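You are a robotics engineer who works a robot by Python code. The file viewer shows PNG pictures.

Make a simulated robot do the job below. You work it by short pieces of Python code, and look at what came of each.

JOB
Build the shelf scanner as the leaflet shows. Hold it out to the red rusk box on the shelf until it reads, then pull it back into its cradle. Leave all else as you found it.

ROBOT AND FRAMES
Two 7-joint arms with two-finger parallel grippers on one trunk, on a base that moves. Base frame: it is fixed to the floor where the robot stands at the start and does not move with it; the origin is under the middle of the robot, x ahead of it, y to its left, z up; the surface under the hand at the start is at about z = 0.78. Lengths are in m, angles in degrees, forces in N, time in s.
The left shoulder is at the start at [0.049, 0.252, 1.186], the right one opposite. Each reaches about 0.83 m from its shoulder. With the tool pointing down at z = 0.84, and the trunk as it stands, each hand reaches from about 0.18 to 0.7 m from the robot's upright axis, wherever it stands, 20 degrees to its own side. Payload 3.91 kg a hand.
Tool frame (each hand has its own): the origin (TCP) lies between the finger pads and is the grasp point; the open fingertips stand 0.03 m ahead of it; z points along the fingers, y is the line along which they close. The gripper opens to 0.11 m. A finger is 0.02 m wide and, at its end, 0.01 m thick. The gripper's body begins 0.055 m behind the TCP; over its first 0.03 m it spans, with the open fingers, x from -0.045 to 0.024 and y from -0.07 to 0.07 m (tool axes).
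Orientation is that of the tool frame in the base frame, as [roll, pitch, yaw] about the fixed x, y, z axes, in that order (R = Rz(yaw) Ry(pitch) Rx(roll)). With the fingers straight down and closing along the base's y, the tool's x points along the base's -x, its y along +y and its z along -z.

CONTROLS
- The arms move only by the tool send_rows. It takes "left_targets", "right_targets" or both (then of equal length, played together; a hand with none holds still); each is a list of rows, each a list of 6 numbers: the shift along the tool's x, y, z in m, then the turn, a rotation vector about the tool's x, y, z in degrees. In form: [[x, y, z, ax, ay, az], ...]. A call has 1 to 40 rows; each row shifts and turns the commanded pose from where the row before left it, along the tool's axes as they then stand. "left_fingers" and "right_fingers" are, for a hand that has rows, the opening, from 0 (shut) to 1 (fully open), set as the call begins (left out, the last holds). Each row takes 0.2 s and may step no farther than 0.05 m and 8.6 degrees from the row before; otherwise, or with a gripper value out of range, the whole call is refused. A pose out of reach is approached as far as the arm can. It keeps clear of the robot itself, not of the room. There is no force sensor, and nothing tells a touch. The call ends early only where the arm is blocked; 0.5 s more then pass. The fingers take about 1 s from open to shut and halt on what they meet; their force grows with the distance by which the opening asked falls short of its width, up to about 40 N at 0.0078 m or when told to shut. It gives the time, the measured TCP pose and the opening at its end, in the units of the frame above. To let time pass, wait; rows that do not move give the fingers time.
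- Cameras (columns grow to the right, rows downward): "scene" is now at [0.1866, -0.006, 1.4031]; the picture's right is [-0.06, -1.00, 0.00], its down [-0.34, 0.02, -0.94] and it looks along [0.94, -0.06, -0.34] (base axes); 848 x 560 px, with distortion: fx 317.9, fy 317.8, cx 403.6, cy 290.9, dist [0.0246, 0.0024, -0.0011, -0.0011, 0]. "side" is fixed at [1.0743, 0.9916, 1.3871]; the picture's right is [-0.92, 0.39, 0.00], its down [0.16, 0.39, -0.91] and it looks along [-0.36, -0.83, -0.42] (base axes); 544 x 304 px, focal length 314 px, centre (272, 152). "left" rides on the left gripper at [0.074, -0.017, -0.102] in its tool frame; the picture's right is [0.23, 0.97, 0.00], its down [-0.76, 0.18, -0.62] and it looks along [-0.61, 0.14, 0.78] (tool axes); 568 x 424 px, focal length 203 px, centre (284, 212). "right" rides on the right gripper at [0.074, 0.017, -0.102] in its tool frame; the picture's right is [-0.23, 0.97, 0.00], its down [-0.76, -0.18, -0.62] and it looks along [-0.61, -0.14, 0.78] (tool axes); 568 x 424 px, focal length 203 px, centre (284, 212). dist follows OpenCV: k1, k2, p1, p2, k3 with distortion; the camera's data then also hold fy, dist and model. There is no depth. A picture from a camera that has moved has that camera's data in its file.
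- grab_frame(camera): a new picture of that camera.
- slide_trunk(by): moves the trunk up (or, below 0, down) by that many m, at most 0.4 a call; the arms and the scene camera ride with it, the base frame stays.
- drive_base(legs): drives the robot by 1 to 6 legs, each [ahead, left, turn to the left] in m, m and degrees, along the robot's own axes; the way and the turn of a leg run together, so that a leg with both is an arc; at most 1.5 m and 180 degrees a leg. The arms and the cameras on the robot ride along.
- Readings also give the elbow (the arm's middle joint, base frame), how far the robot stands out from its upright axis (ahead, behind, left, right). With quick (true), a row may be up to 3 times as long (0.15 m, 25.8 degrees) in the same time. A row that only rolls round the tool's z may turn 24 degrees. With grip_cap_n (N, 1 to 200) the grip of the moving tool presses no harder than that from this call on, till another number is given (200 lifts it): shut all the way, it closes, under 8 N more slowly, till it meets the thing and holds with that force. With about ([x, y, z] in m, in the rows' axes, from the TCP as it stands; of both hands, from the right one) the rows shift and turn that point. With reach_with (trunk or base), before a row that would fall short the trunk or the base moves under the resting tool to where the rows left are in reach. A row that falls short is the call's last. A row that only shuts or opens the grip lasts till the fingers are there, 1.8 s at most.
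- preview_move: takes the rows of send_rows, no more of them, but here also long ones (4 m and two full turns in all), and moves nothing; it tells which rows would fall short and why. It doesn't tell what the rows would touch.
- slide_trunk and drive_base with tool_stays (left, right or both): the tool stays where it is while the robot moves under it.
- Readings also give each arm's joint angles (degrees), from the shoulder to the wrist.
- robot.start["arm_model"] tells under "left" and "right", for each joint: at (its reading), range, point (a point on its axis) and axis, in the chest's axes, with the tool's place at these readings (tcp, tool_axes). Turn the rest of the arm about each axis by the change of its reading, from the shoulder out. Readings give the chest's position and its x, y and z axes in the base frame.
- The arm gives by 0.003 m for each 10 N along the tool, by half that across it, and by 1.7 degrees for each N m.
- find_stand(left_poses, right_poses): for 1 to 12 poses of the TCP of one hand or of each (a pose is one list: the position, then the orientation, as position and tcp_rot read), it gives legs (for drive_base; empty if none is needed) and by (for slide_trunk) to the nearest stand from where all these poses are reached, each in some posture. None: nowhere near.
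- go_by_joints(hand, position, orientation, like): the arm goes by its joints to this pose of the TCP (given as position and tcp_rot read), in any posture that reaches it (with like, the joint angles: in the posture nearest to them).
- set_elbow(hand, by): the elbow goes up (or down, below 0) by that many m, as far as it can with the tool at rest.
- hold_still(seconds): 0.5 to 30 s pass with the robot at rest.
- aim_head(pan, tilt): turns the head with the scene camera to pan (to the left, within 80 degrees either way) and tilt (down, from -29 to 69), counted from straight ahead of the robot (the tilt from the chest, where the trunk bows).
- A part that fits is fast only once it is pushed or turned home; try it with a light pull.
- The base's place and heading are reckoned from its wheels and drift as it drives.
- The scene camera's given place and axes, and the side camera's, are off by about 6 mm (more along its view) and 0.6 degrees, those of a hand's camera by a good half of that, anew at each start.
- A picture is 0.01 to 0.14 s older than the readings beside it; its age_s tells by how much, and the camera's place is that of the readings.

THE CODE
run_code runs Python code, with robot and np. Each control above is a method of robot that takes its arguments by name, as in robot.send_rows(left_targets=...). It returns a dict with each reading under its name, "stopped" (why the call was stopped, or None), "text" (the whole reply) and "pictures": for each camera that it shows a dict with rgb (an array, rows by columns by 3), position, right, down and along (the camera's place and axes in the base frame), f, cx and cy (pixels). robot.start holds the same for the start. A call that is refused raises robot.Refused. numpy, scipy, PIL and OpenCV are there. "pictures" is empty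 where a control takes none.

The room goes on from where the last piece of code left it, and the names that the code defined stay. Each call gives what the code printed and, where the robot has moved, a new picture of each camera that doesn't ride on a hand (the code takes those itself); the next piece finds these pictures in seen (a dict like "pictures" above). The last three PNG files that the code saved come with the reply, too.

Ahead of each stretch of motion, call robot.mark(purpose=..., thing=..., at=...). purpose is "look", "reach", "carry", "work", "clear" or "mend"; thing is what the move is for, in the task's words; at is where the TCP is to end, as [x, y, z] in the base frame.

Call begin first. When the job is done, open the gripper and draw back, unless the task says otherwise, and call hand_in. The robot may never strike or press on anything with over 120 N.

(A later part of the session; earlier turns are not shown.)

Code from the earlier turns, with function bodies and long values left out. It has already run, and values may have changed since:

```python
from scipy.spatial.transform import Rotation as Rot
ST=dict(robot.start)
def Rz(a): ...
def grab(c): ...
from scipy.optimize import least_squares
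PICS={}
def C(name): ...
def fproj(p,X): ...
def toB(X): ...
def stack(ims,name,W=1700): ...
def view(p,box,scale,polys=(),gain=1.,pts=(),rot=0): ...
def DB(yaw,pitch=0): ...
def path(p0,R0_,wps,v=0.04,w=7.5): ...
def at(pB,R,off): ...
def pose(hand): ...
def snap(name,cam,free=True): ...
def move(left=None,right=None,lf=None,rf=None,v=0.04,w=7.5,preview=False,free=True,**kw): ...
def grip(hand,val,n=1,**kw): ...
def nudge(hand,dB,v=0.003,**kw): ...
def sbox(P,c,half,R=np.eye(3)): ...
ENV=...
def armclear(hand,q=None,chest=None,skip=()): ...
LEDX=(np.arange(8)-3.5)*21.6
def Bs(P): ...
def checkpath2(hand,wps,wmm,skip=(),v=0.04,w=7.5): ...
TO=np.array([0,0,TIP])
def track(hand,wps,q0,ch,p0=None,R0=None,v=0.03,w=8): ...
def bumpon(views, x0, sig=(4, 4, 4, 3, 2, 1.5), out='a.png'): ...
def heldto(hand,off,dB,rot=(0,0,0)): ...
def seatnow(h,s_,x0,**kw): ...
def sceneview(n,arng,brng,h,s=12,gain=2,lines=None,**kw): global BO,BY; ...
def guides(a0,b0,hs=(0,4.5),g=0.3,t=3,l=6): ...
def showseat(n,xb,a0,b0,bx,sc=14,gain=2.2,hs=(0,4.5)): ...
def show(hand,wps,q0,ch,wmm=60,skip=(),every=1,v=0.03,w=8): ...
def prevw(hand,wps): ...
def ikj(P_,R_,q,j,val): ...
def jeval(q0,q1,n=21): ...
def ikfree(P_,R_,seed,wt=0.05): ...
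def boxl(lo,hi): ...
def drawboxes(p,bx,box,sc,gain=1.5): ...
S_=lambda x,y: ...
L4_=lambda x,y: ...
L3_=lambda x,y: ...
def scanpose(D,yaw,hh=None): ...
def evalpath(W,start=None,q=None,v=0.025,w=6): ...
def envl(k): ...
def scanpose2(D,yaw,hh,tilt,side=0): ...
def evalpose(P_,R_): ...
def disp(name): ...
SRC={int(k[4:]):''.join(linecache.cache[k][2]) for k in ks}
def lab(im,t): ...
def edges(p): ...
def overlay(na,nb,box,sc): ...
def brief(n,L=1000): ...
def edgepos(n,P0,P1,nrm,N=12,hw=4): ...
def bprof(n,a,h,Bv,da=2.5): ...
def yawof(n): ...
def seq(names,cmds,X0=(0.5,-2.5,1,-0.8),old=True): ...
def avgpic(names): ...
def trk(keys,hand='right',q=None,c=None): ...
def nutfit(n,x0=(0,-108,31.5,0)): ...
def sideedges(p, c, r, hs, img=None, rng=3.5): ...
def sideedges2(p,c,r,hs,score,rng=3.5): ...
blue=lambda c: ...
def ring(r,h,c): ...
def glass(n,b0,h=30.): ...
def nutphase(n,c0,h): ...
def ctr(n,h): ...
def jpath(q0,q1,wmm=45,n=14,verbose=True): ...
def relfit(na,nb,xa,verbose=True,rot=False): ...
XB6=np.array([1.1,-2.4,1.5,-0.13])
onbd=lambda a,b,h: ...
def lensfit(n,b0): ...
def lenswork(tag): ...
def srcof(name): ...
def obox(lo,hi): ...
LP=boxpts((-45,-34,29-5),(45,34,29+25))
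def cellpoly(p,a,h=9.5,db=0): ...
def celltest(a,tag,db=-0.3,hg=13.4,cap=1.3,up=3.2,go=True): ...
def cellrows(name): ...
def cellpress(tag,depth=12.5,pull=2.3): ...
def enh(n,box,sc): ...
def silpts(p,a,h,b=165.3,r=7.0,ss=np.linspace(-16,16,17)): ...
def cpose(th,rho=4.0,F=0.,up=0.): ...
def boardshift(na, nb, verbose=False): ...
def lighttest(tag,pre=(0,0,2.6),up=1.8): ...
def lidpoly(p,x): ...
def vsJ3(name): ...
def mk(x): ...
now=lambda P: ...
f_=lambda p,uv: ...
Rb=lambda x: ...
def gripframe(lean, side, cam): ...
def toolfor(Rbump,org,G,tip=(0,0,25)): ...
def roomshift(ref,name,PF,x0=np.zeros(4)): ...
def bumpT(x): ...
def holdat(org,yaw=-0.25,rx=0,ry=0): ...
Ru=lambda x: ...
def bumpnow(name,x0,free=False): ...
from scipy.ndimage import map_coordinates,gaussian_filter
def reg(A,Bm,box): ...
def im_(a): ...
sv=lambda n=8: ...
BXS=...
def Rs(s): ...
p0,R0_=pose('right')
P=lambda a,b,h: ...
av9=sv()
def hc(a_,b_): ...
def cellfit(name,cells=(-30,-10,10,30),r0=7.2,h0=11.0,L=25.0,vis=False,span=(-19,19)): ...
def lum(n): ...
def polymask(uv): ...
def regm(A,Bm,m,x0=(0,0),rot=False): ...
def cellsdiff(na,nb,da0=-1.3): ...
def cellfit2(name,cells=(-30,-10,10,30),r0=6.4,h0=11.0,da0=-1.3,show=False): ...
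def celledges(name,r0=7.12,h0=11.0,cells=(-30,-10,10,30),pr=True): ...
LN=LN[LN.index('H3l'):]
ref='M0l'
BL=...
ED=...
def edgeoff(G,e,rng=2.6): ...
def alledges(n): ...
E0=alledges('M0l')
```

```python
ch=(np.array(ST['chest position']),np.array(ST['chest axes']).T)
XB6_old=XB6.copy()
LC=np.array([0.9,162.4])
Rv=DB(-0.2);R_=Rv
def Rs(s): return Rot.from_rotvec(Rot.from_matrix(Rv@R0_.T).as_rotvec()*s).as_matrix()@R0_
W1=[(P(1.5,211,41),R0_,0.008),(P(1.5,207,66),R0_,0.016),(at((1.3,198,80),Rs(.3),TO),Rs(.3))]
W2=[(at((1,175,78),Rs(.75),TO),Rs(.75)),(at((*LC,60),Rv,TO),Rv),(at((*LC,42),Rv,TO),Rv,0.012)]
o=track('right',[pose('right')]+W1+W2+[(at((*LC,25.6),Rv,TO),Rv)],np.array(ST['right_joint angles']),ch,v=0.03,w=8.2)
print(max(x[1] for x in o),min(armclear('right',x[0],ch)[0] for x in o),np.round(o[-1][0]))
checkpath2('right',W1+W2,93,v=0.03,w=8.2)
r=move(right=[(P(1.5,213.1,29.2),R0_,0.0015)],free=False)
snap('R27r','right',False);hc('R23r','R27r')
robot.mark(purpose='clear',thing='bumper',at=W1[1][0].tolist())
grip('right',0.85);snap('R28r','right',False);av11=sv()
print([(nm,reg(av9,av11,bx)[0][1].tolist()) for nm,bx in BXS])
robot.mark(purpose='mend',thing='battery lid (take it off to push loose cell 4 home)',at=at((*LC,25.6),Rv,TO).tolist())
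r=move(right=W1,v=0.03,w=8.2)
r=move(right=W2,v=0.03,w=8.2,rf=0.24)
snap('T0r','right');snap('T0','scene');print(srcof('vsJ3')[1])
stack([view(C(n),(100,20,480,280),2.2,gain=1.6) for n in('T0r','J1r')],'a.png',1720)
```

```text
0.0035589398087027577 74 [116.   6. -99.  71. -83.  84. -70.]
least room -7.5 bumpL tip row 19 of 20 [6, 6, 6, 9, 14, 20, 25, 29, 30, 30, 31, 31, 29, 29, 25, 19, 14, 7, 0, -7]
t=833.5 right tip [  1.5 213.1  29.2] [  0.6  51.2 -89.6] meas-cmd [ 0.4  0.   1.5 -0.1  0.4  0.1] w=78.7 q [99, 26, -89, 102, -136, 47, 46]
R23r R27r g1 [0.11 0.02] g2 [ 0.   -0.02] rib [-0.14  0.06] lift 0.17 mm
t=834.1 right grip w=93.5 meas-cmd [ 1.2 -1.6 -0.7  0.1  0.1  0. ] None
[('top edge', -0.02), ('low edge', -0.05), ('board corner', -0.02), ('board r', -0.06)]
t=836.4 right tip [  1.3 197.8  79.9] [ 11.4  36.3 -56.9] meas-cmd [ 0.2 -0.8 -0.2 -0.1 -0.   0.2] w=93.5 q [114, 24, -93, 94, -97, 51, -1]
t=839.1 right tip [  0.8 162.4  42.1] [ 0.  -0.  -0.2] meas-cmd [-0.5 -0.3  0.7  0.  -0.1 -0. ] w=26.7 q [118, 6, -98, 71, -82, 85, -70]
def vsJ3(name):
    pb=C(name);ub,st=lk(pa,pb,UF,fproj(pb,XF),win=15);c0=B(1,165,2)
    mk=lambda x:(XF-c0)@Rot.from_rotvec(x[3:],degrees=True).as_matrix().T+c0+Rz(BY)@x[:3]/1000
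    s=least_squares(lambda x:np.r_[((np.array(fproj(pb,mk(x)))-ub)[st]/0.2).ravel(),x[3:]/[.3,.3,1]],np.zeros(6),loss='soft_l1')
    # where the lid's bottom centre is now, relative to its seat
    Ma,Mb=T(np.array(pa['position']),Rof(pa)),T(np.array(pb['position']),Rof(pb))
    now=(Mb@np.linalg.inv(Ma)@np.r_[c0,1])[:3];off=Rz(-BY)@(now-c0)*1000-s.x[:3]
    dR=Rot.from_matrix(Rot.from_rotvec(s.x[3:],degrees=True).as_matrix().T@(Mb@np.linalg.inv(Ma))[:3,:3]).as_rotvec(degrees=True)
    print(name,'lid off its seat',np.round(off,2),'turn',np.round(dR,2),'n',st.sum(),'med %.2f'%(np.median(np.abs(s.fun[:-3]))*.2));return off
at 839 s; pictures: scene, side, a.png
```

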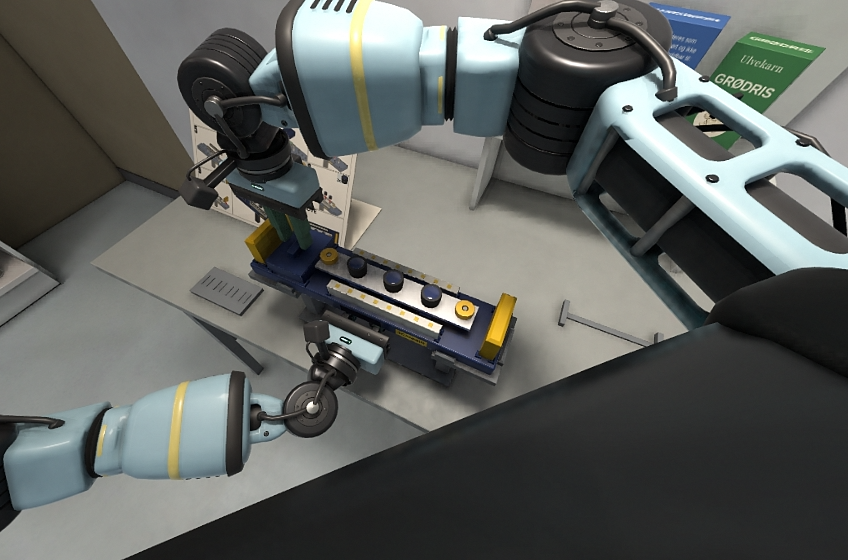

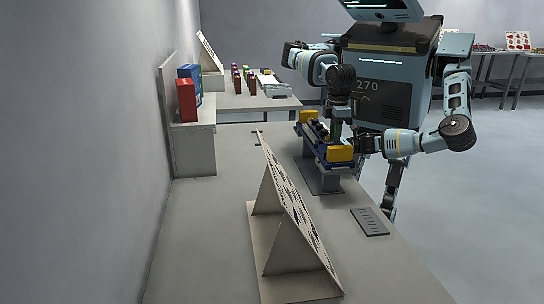

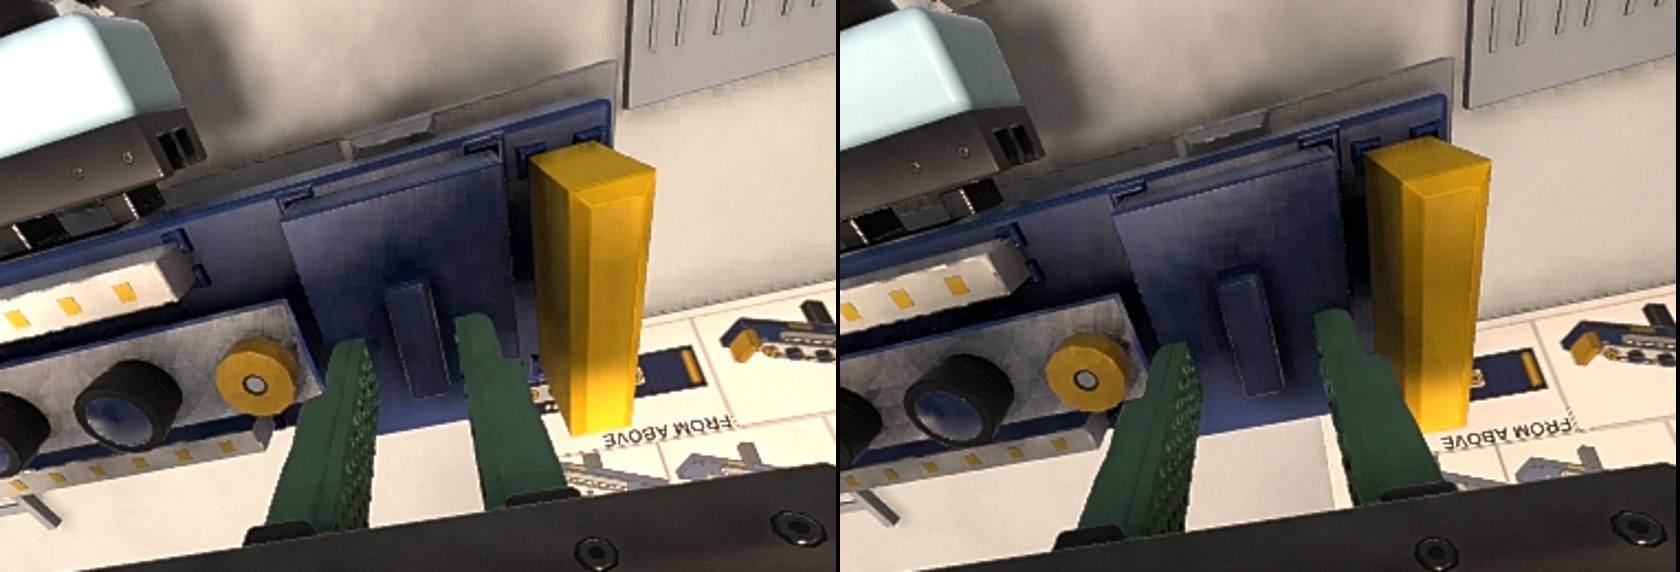

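```python
def relto(na,nb,P,P2=(),rad=8):
    # scanner's pose now (board axes) from patches of an earlier picture of it; P in old board coordinates
    pa,pb=C(na),C(nb);A_,B_=lum(na),lum(nb);yy,xx=np.mgrid[:424,:568]
    ob=lambda a,b,h:Rz(XB6_old[3])@np.array([a,b,h],float)+XB6_old[:3]
    Pall=np.array(list(P)+list(P2),float);Xa=Bs(np.array([ob(*x) for x in Pall]));ua=np.array(fproj(pa,Xa))
    c0=np.array([0,167.7,0]);XY=lambda x,Q:Bs((Q-c0)@Rot.from_euler('xyz',x[3:],degrees=True).as_matrix().T+x[:3])
    x0=np.r_[LC,1.2,0,0,-0.2];x=x0.copy()
    for it in range(2):
        pr=np.array(fproj(pb,XY(x,Pall)));U=[]
        for (u,v),q in zip(ua,pr):
            s,c=regm(A_,B_,(xx+.5-u)**2+(yy+.5-v)**2<rad**2,q-[u,v]);U.append([u+s[0],v+s[1]])
        U=np.array(U);n=len(P)
        s=least_squares(lambda x:np.r_[((np.array(fproj(pb,XY(x,Pall[:n])))-U[:n])/0.15).ravel(),(x-x0)/[3,3,2,.3,.3,.6]],x,loss='soft_l1');x=s.x
    R_e=U-np.array(fproj(pb,XY(x,Pall)));print(nb,'lid seat',np.round(x,2),'med %.2f'%np.median(np.abs(R_e[:n])),'extra',np.round(R_e[n:],2).tolist());return x
PB=[(-46,134,4),(-46,201,4),(-43,90,19),(-42,91,3),(-20.5,126,21),(-36.15,LEDX[-1],20),(-36.15,LEDX[-2],20),(-36.15,LEDX[-3],20),(0,110,36),(0,60,43),(-47,236,0),(36.15,LEDX[-1],20),(36.15,LEDX[-3],20)]
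x8=relto('J1r','T0r',PB,[(-40,211.7,46),(-40,231.7,46),(-36,215.7,50),(-44.5,134,21),(-22,167.7,33)])
```

```text
T0r lid seat [  2.36 164.21   1.24  -0.49   0.54  -0.24] med 0.13 extra [[-0.33, 0.95], [-0.6, 0.38], [-0.58, 0.37], [-0.25, 0.15], [-1.58, 0.64]]
at 839 s; pictures: none, as the robot has not moved
```

```python
LC=np.array([2.3,164.2])
r=move(right=[(at((*LC,25.6),R_,TO),R_,0.008)],free=False)
grip('right',0.0);snap('T1r','right',False)
x8=relto('J3a','T1r',PB,[(-40,211.7,46),(-40,231.7,46),(-36,215.7,50),(-44.5,134,21),(-44.5,201,21)])
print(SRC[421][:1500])
stack([view(C(n),(150,30,450,250),2.8,gain=1.7) for n in('T1r','J3a')],'a.png',1720)
```

```text
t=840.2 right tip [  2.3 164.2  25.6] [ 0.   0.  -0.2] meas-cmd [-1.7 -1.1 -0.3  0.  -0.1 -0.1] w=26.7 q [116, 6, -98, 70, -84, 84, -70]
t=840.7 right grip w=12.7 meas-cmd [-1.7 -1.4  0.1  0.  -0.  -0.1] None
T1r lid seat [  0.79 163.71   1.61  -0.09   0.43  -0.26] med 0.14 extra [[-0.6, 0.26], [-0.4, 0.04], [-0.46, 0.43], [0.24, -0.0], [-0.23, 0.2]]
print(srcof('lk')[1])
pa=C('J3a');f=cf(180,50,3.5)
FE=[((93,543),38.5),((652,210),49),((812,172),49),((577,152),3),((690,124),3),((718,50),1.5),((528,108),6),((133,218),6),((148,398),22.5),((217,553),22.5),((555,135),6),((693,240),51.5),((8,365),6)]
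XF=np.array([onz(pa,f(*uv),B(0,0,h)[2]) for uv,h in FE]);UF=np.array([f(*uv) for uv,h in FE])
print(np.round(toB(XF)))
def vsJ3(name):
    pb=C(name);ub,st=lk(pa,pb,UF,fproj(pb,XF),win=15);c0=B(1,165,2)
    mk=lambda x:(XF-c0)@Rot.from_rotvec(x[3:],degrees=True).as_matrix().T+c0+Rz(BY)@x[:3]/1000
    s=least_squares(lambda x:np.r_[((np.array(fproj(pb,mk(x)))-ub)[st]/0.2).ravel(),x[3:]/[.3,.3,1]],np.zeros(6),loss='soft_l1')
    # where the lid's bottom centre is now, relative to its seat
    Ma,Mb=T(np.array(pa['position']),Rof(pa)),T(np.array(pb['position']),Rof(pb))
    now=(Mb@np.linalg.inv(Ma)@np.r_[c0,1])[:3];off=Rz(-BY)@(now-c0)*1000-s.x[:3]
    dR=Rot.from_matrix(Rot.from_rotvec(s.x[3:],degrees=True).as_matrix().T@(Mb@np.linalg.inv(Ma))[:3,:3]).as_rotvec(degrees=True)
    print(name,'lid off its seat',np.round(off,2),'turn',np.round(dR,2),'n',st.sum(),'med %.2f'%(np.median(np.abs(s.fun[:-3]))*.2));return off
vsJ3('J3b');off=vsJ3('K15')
at 841 s; pictures: scene, side, a.png
```

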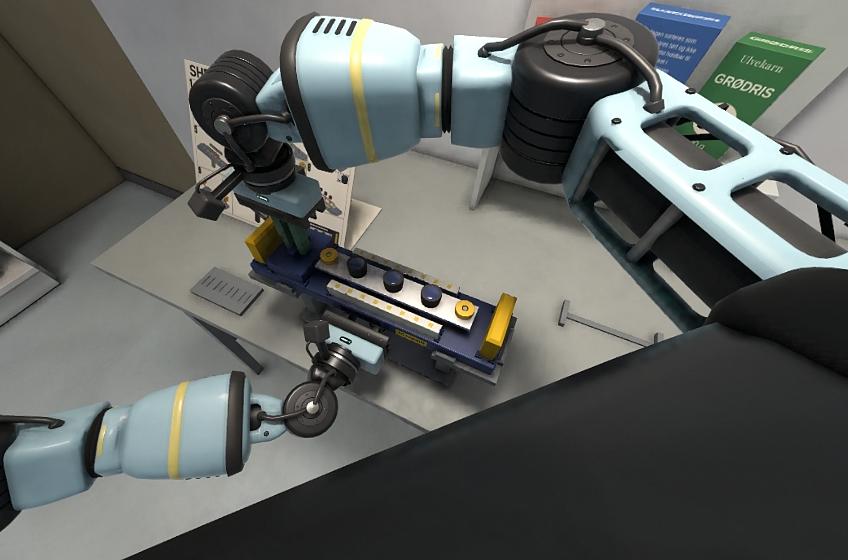

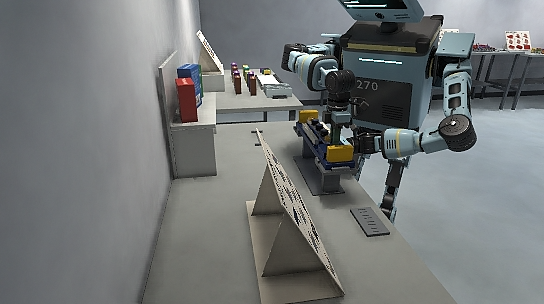

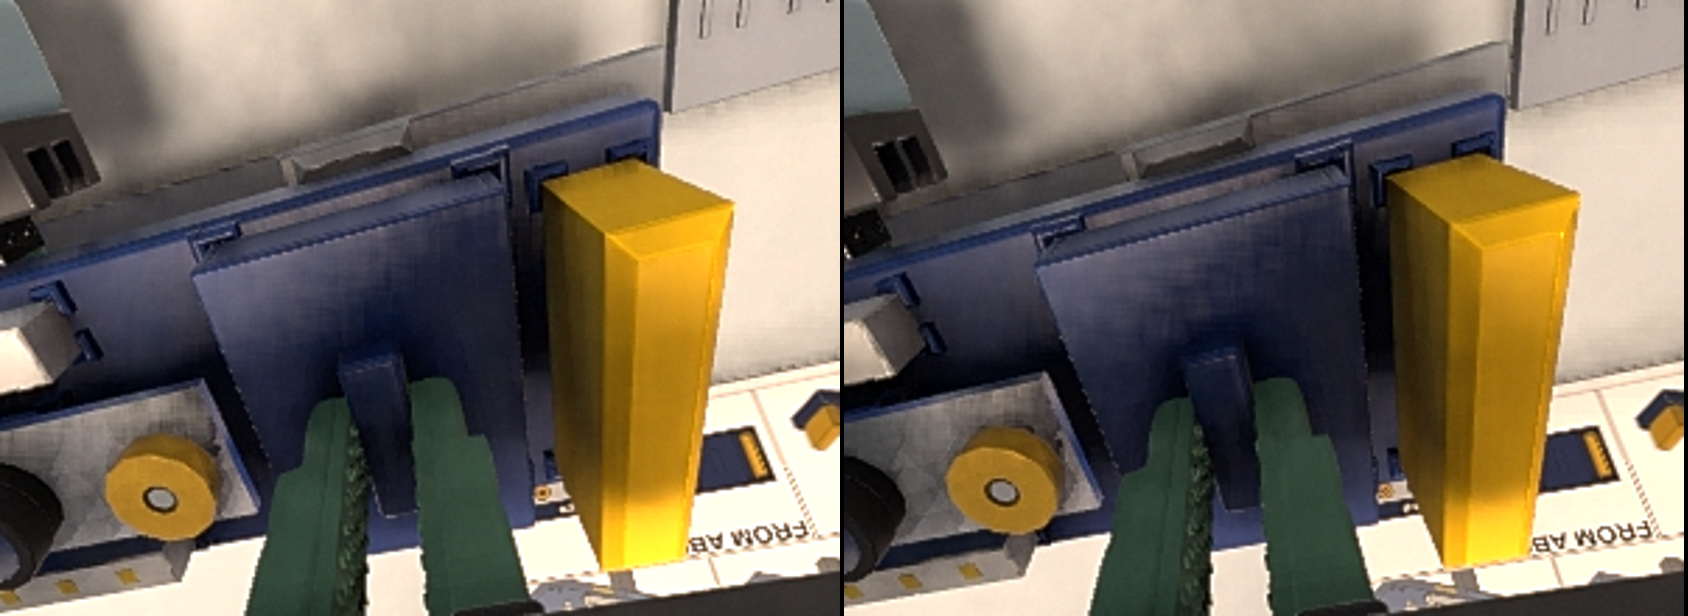

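```python
XB6=np.array([1.5,-4.0,1.4,-0.25]);print(onbd(0,167.7,0))
wr=[(at((2.0,163.7,33),R_,TO),R_,0.004),(at((2.0,163.7,60),R_,TO),R_,0.015),(at((70,148,66),R_,TO),R_),(at((150,96,40),R_,TO),R_),(at((178,73,-30),R_,TO),R_),(at((178,73,-106),R_,TO),R_,0.03),(at((178,73,-117),R_,TO),R_,0.006),(at((178,73,-123),R_,TO),R_,0.003)]
checkpath2('right',wr,14,skip=('rib','cells'))
print([ (int(min(sbox(toB(P_+LP@Q.T/1000),*e).min() for k,e in ENV.items() if k not in('rib','cells','guides','board')))) for P_,Q in path(*pose('right'),wr)])
q0=np.array(ST['right_joint angles']);o=track('right',[pose('right')]+wr,q0,ch);print(max(x[1] for x in o),min(armclear('right',x[0],ch)[0] for x in o))
robot.mark(purpose='mend',thing='battery lid (set it aside to push loose cell 4 home)',at=at((178,73,-123),R_,TO).tolist())
r=move(right=wr,free=False)
snap('T2r','right',False);snap('T2','scene')
stack([view(C('T2r'),(150,50,420,260),3,gain=1.5),view(C('J5r'),(150,50,420,260),3,gain=1.5),view(C('T2'),(230,210,350,310),7,gain=1.6)],'a.png',1760)
```

```text
[  2.2317 163.6984   1.4   ]
least room 21.8 bumpL finger row 0 of 18 [21, 24, 25, 27, 33, 47, 59, 73, 80, 64, 59, 59, 46, 33, 30, 29, 29, 28]
[7, 7, 6, 8, 2, 8, 15, 32, 52, 67, 79, 81, 74, 66, 64, 63, 63, 63]
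0.0006515933435770464 84
t=844.7 right tip [ 178.   73. -123.] [ 0.   0.  -0.2] meas-cmd [ 0.5 -0.3  0.2  0.1 -0.  -0.1] w=12.6 q [102, 22, -104, 62, -90, 71, -93]
at 845 s; pictures: scene, side, a.png
```

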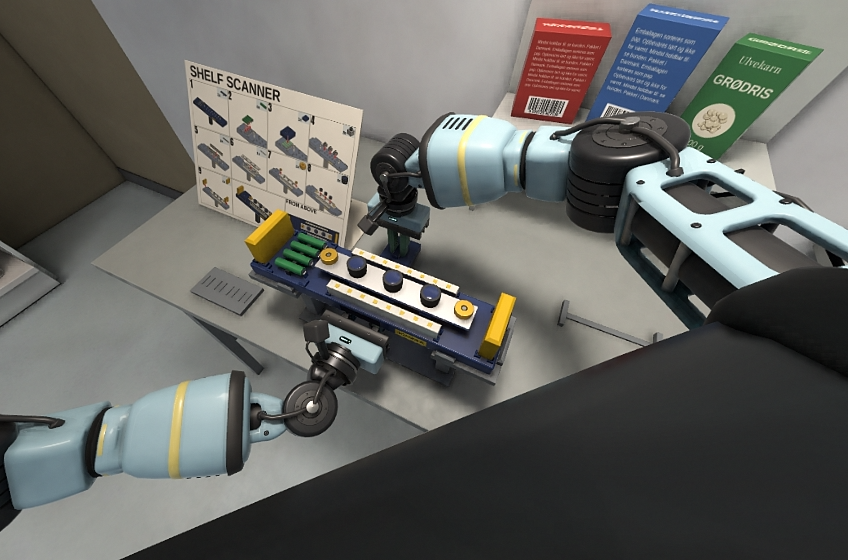

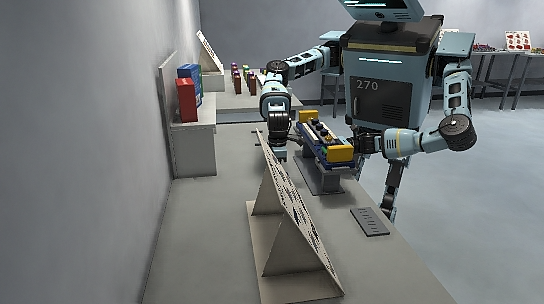

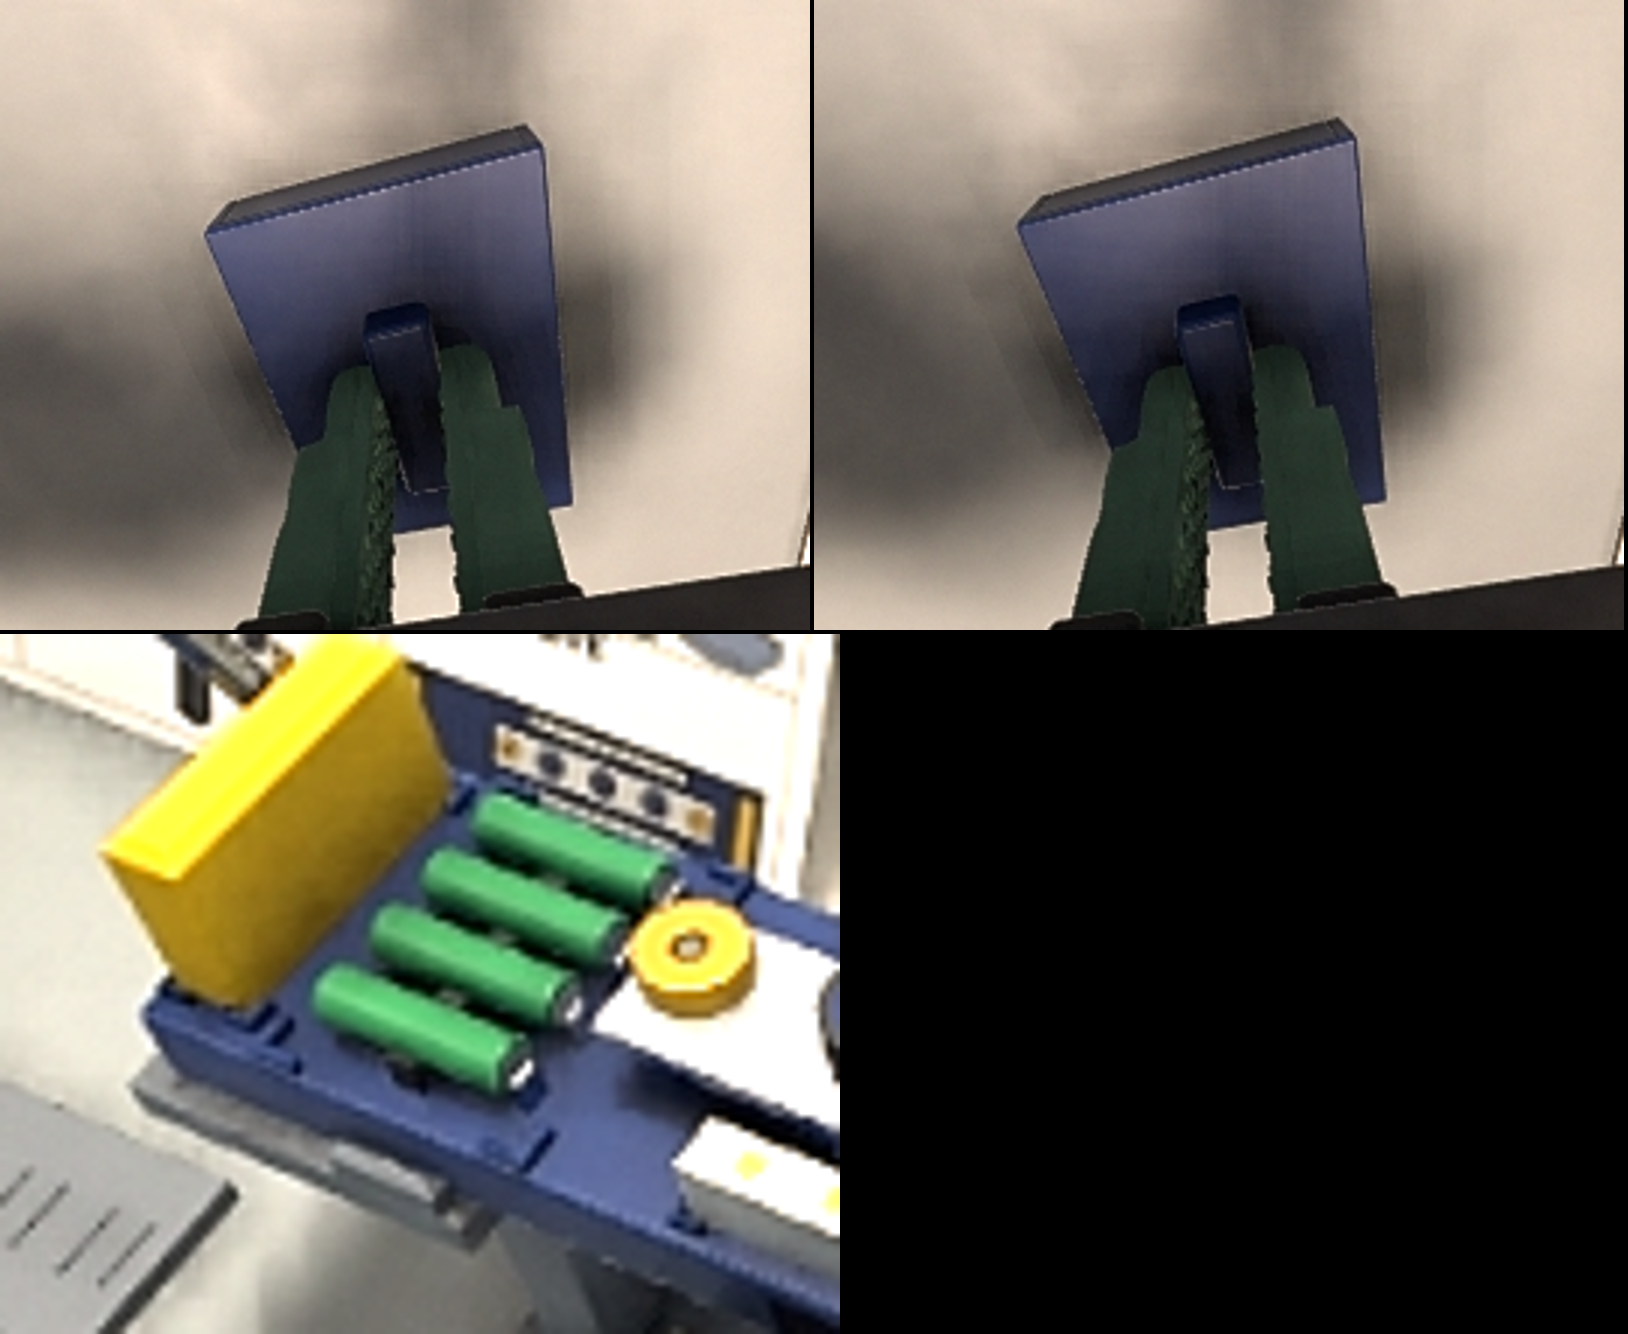

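```python
nudge('right',(0,0,-1.5),0.004,free=False)
grip('right',0.2);snap('T3r','right',False)
c4=onbd(-30.5,167.7,0)
robot.mark(purpose='mend',thing='cell 4 (push it home with a fingertip)',at=at((c4[0],c4[1],17),R_,TO).tolist())
wr=[(at((178,73,-100),R_,TO),R_,0.02),(at((178,73,-30),R_,TO),R_)]
r=move(right=wr,free=False)
wr=[(at((150,96,40),R_,TO),R_),(at((70,148,66),R_,TO),R_),(at((12,163.5,56),R_,TO),R_,0.03)]
checkpath2('right',wr,22,skip=('rib',))
r=move(right=wr,rf=0.0)
snap('T4r','right');cellfit2('T4r');celledges('T4r')
cellfit2('T4r',show=True)
view(C('T4r'),(180,50,400,230),7,gain=1.7).save('a.png')
```

```text
t=845.0 right tip [ 178.    73.  -124.5] [ 0.   0.  -0.2] meas-cmd [ 0.3  0.3  0.8  0.  -0.1 -0.1] w=12.6 q [102, 22, -104, 62, -90, 71, -93]
t=845.6 right grip w=21.4 meas-cmd [-0.2 -0.9 -0.8 -0.  -0.2 -0.1] None
t=846.9 right tip [178.  73. -30.] [ 0.   0.  -0.2] meas-cmd [-0.4  1.   0.1  0.  -0.1 -0.1] w=21.4 q [111, 25, -101, 69, -87, 79, -91]
least room 22.2 bumpL tip row 7 of 8 [64, 80, 72, 53, 43, 33, 27, 22]
t=848.9 right tip [ 12.  163.4  56. ] [ 0.  -0.  -0.2] meas-cmd [-0.3 -1.1 -0.3  0.  -0.1 -0.1] w=0.0 q [119, 6, -97, 70, -81, 86, -72]
T4r   da [0.6  0.8  0.27 1.1 ] rel [ 0.07  0.27 -0.27  0.56] yaw [ 1.88  1.46  0.12 -1.1 ] r [6.82 6.73 7.22 8.65]
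T4r   near edges [-0.07  0.45  0.   -0.74] far edges [0.11 0.22 0.21  nan]
T4r   da [0.6  0.8  0.27 1.1 ] rel [ 0.07  0.27 -0.27  0.56] yaw [ 1.88  1.46  0.12 -1.1 ] r [6.82 6.73 7.22 8.65]
at 849 s; pictures: scene, side, a.png
```

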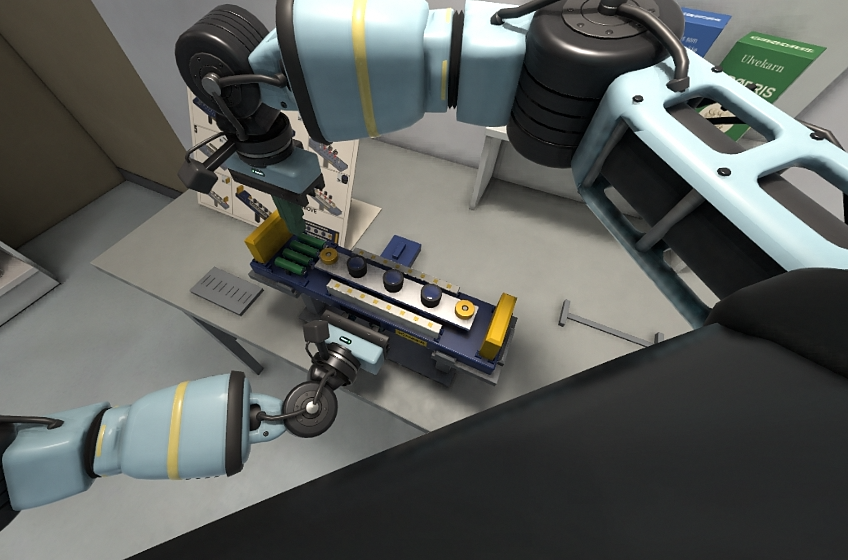

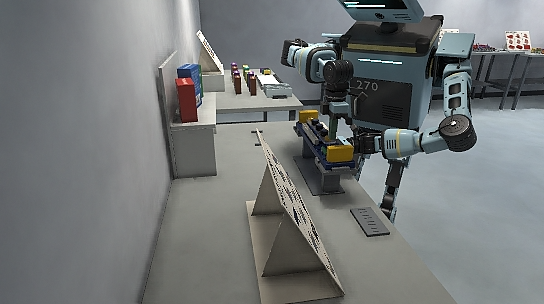

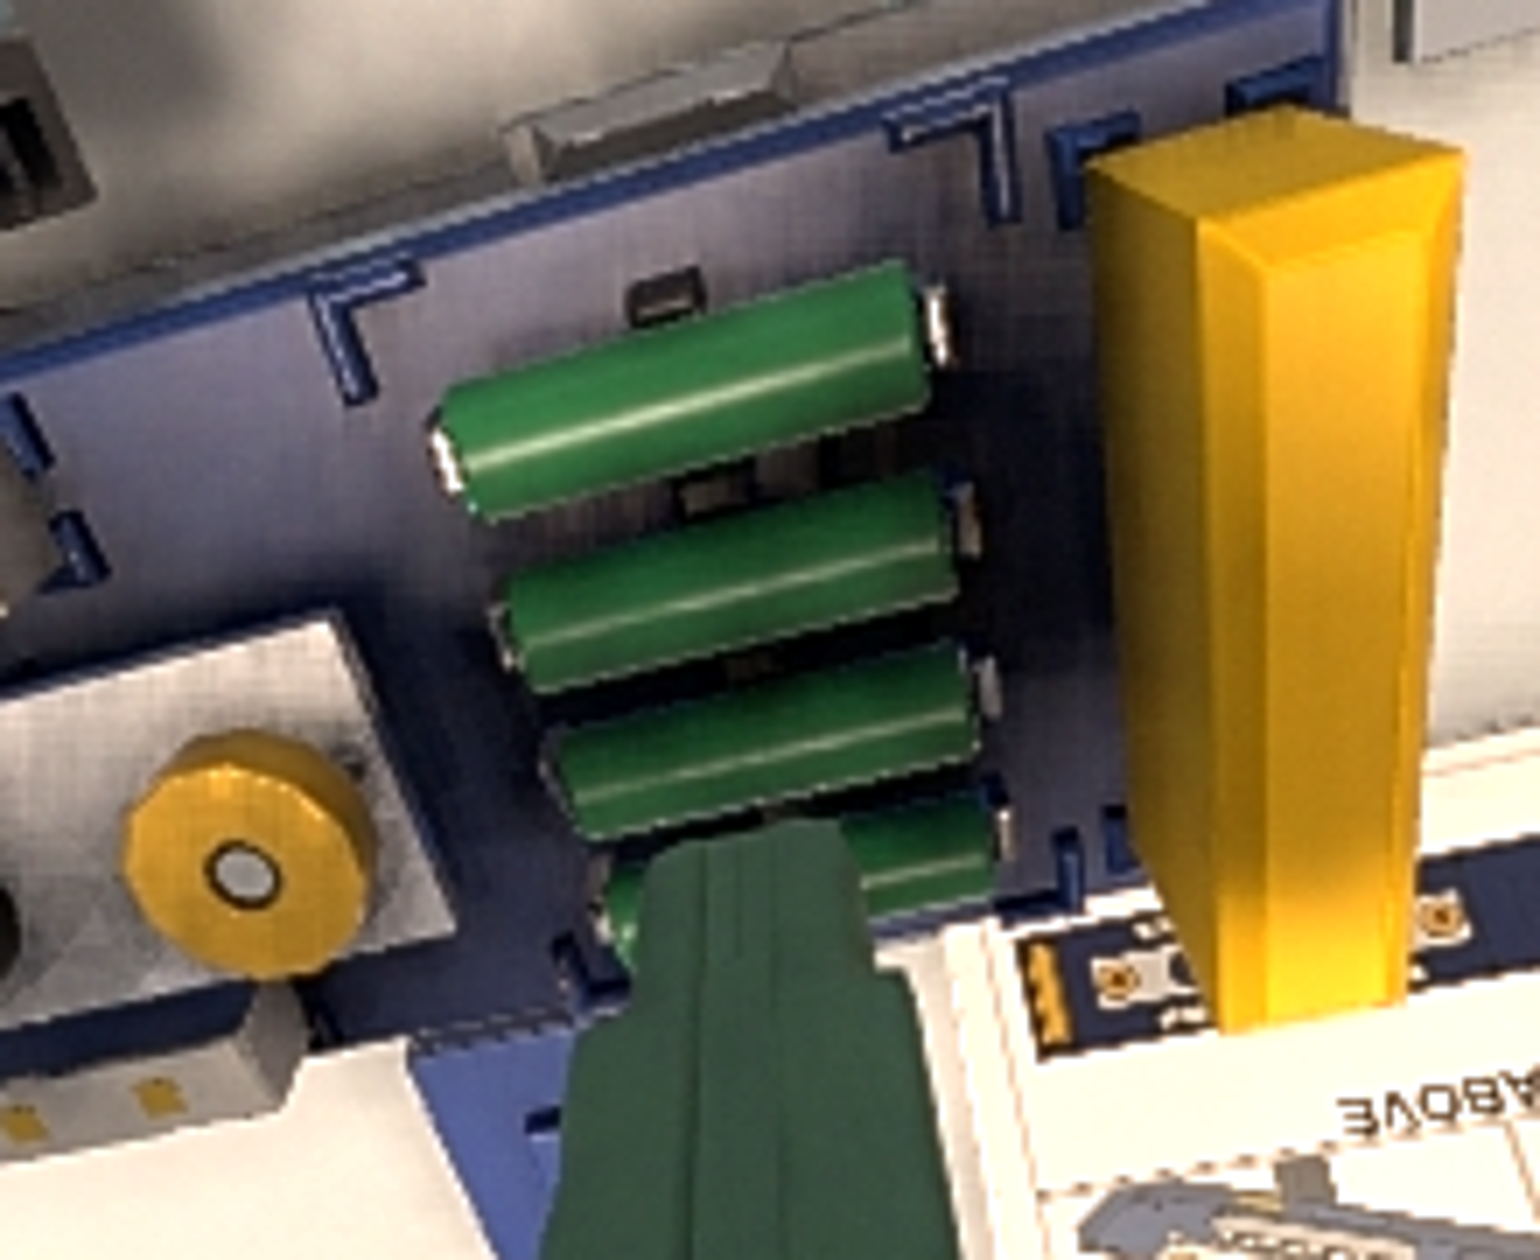

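```python
def celledges3(name,cells=(-30,-10,10,30),r0=7.12,h0=11.0,SS=None,da=None,avg=None,pr=True):
    p=C(name);im=p['rgb'].astype(float) if avg is None else avg;cam=toB(p['position'])
    def sil(a,s,side):
        c=np.array(onbd(a,167.7+s,h0));v=cam-c;v[1]=0;D=np.linalg.norm(v);v/=D;n=np.array([v[2],0,-v[0]])
        ca=r0/D;return c+r0*(ca*v+side*np.sqrt(1-ca*ca)*n)
    w=np.arange(-5,5,0.05);out={}
    for a in cells:
        for side in(-1,1):
            for gi,S_ in enumerate(SS[a] if SS and a in SS else(np.linspace(-21,-7,20),np.linspace(7,21,20))):
                U=np.array(fproj(p,Bs(np.array([sil(a+x,s,side) for x in w for s in S_]))))
                V=np.stack([map_coordinates(im[...,c],[U[:,1]-.5,U[:,0]-.5],order=1).reshape(len(w),-1).mean(1) for c in range(3)],1)
                g=(V[:,1]-0.5*(V[:,0]+V[:,2]));dg=np.gradient(gaussian_filter(g,6))*(-side);i=np.argmax(dg[40:-40])+40
                dV=np.gradient(gaussian_filter(V,(4,0)),axis=0);m=np.linalg.norm(dV,axis=1)
                for it in range(2):
                    k=slice(max(i-18,0),i+19);ww=m[k]**3;e=w[k]@ww/ww.sum();i=int(np.argmin(abs(w-e)))
                out[a,side,gi]=e
    M=np.array([[[out.get((a,sd,gi),np.nan) for gi in(0,1)] for sd in(-1,1)] for a in cells])
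    if pr: print('%-5s'%name,' | '.join('near %5.2f %5.2f far %5.2f %5.2f'%tuple(m.ravel()) for m in M),' mean',np.round(np.nanmean(M,(1,2)),2))
    return M
avr=lambda n=10:np.mean([grab('right')['rgb'].astype(float) for _ in range(n)],0)
AV4=avr()
SS1={30:(np.linspace(10,21,20),)}
M4=celledges3('T4r',SS=SS1,avg=AV4)
XBn=XB6.copy();XB6=XB6_old
for n in('K12','J6r','K7b','K11b'): celledges3(n)
XB6=XBn
```

```text
T4r   near  0.73  0.40 far  0.20  0.18 | near  1.27  0.64 far  0.40  0.36 | near  0.12  0.14 far  0.41  0.31 | near  2.20   nan far -1.14   nan  mean [0.38 0.67 0.24 0.53]
K12   near -0.76 -0.84 far -0.84 -0.92 | near -0.49 -0.43 far -0.37 -0.39 | near  1.43  1.70 far -0.37 -0.44 | near  1.84  1.52 far -0.73 -1.56  mean [-0.84 -0.42  0.58  0.27]
J6r   near -1.64 -1.62 far -1.54 -1.53 | near -0.83  0.38 far -1.81 -1.65 | near  1.38  0.94 far -1.99 -1.84 | near  2.30  2.21 far -3.33 -3.22  mean [-1.58 -0.98 -0.38 -0.51]
K7b   near -1.01 -1.18 far -1.19 -1.34 | near -0.82 -0.13 far -1.40 -1.37 | near -0.44 -1.54 far -1.56 -1.60 | near  2.86  3.24 far -2.60 -2.26  mean [-1.18 -0.93 -1.29  0.31]
K11b  near -2.07 -2.15 far -2.31 -2.37 | near -1.38 -1.88 far -1.98 -2.02 | near -1.12 -0.93 far -2.22 -2.22 | near  1.46  3.35 far -3.35 -2.95  mean [-2.23 -1.82 -1.62 -0.37]
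at 849 s; pictures: none, as the robot has not moved
```

```python
c4=onbd(-30.5,167.7,0)+[0.5,0.3,0]
r=move(right=[(at((-18,164.0,42),R_,TO),R_,0.02),(at((c4[0],c4[1],27),R_,TO),R_,0.012),(at((c4[0],c4[1],22),R_,TO),R_,0.005)])
snap('T5r','right');SS2={a:(np.linspace(-22,-14,14),np.linspace(14,22,14)) for a in(-30,-10,10,30)}
celledges3('T5r',cells=(-30,-10),SS=SS2,avg=avr())
r=move(right=[(at((c4[0],c4[1],16.3),R_,TO),R_,0.002)],free=False)
snap('T6r','right',False);celledges3('T6r',cells=(-30,-10),SS=SS2,avg=avr())
stack([view(C(n),(215,105,355,235),6,gain=1.8) for n in('T5r','T6r')],'a.png',1720)
```

```text
t=850.1 right tip [-27.9 164.   21.8] [-0.  -0.  -0.2] meas-cmd [-1.4 -0.7 -1.4 -0.  -0.1 -0.1] w=0.0 q [117, 4, -100, 73, -83, 82, -66]
T5r   near -0.39 -0.56 far -1.21 -0.48 | near -0.36  0.89 far  2.39 -0.11  mean [-0.66  0.7 ]
t=850.9 right tip [-27.8 164.1  16.3] [ 0.   0.  -0.2] meas-cmd [-0.9 -0.6  2.2  0.1 -0.1 -0.2] w=0.0 q [116, 4, -100, 73, -83, 82, -66]
T6r   near -1.80 -1.89 far -2.22 -1.87 | near -2.02 -2.04 far -0.28 -2.05  mean [-1.95 -1.6 ]
at 851 s; pictures: scene, side, a.png
```

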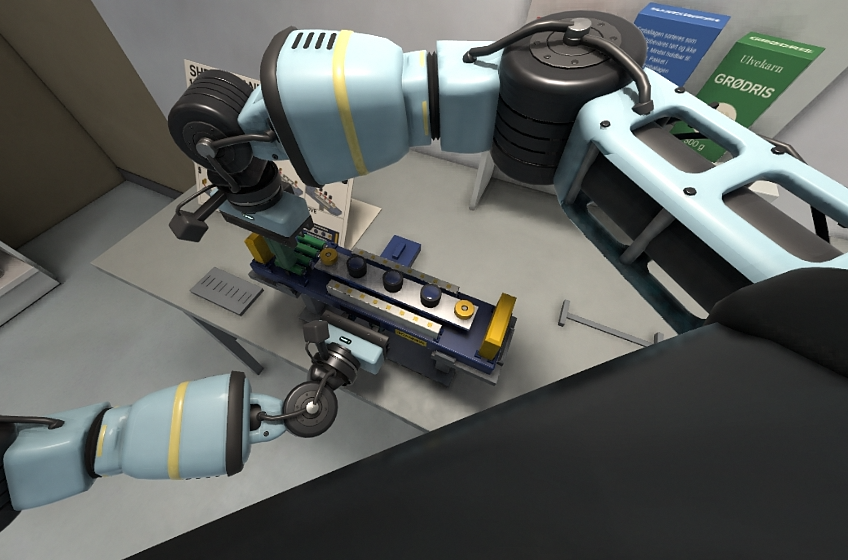

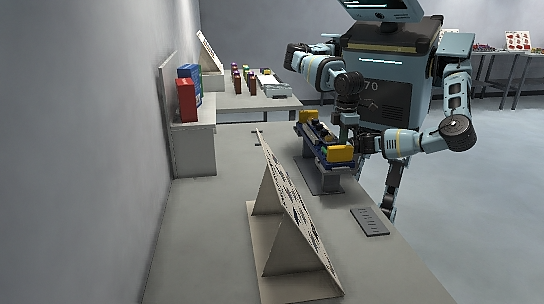

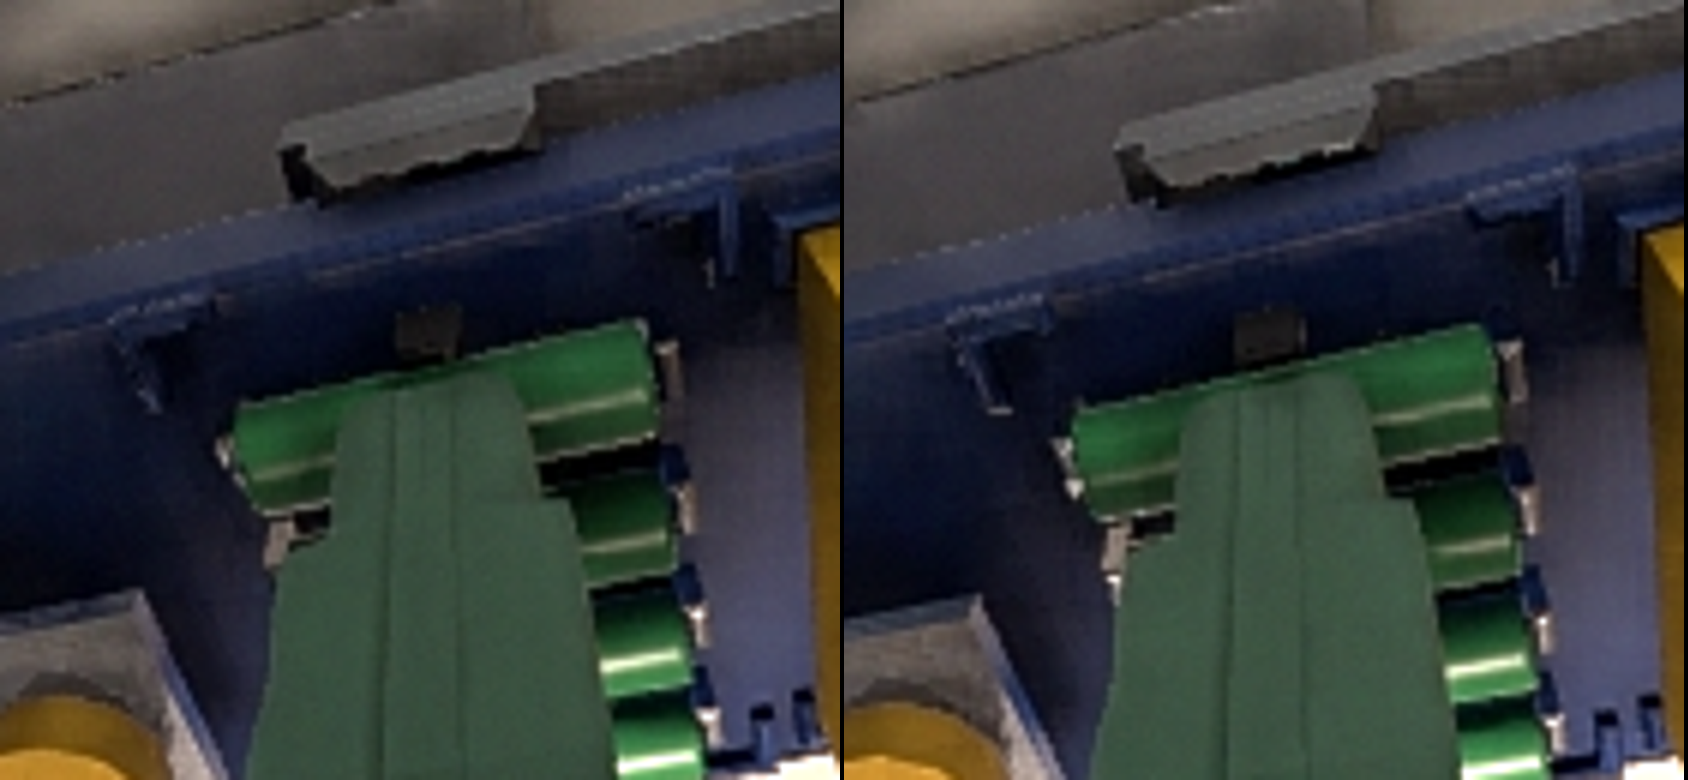

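```python
robot.mark(purpose='mend',thing='battery lid (fetch it)',at=at((178,73,-122.5),R_,TO).tolist())
r=move(right=[(at((-27.8,164.1,24),R_,TO),R_,0.005),(at((-22,164,40),R_,TO),R_,0.014),(at((26,162,58),R_,TO),R_,0.025)],free=False)
snap('T7r','right');AV7=avr();celledges3('T7r',avg=AV7);celledges('T7r');disp('T7l')
view(C('T7r'),(180,30,400,210),7,gain=1.7).save('a.png')
```

```text
t=853.2 right tip [ 26. 162.  58.] [ 0.   0.  -0.2] meas-cmd [-1.  -1.2  0.7 -0.  -0.1 -0.1] w=0.0 q [119, 7, -98, 68, -81, 86, -74]
T7r   near  1.12  1.18 far  0.50  0.19 | near  0.93  0.92 far  0.83  0.83 | near  0.72  0.76 far  0.78  0.70 | near  0.93  0.80 far -1.25  0.62  mean [0.75 0.88 0.74 0.27]
T7r   near edges [ 1.34  1.33  0.   -0.15] far edges [0.47 0.07 0.01  nan]
T7l display mean [4. 3. 6.] max [6. 6. 8.]
at 853 s; pictures: scene, side, a.png
```

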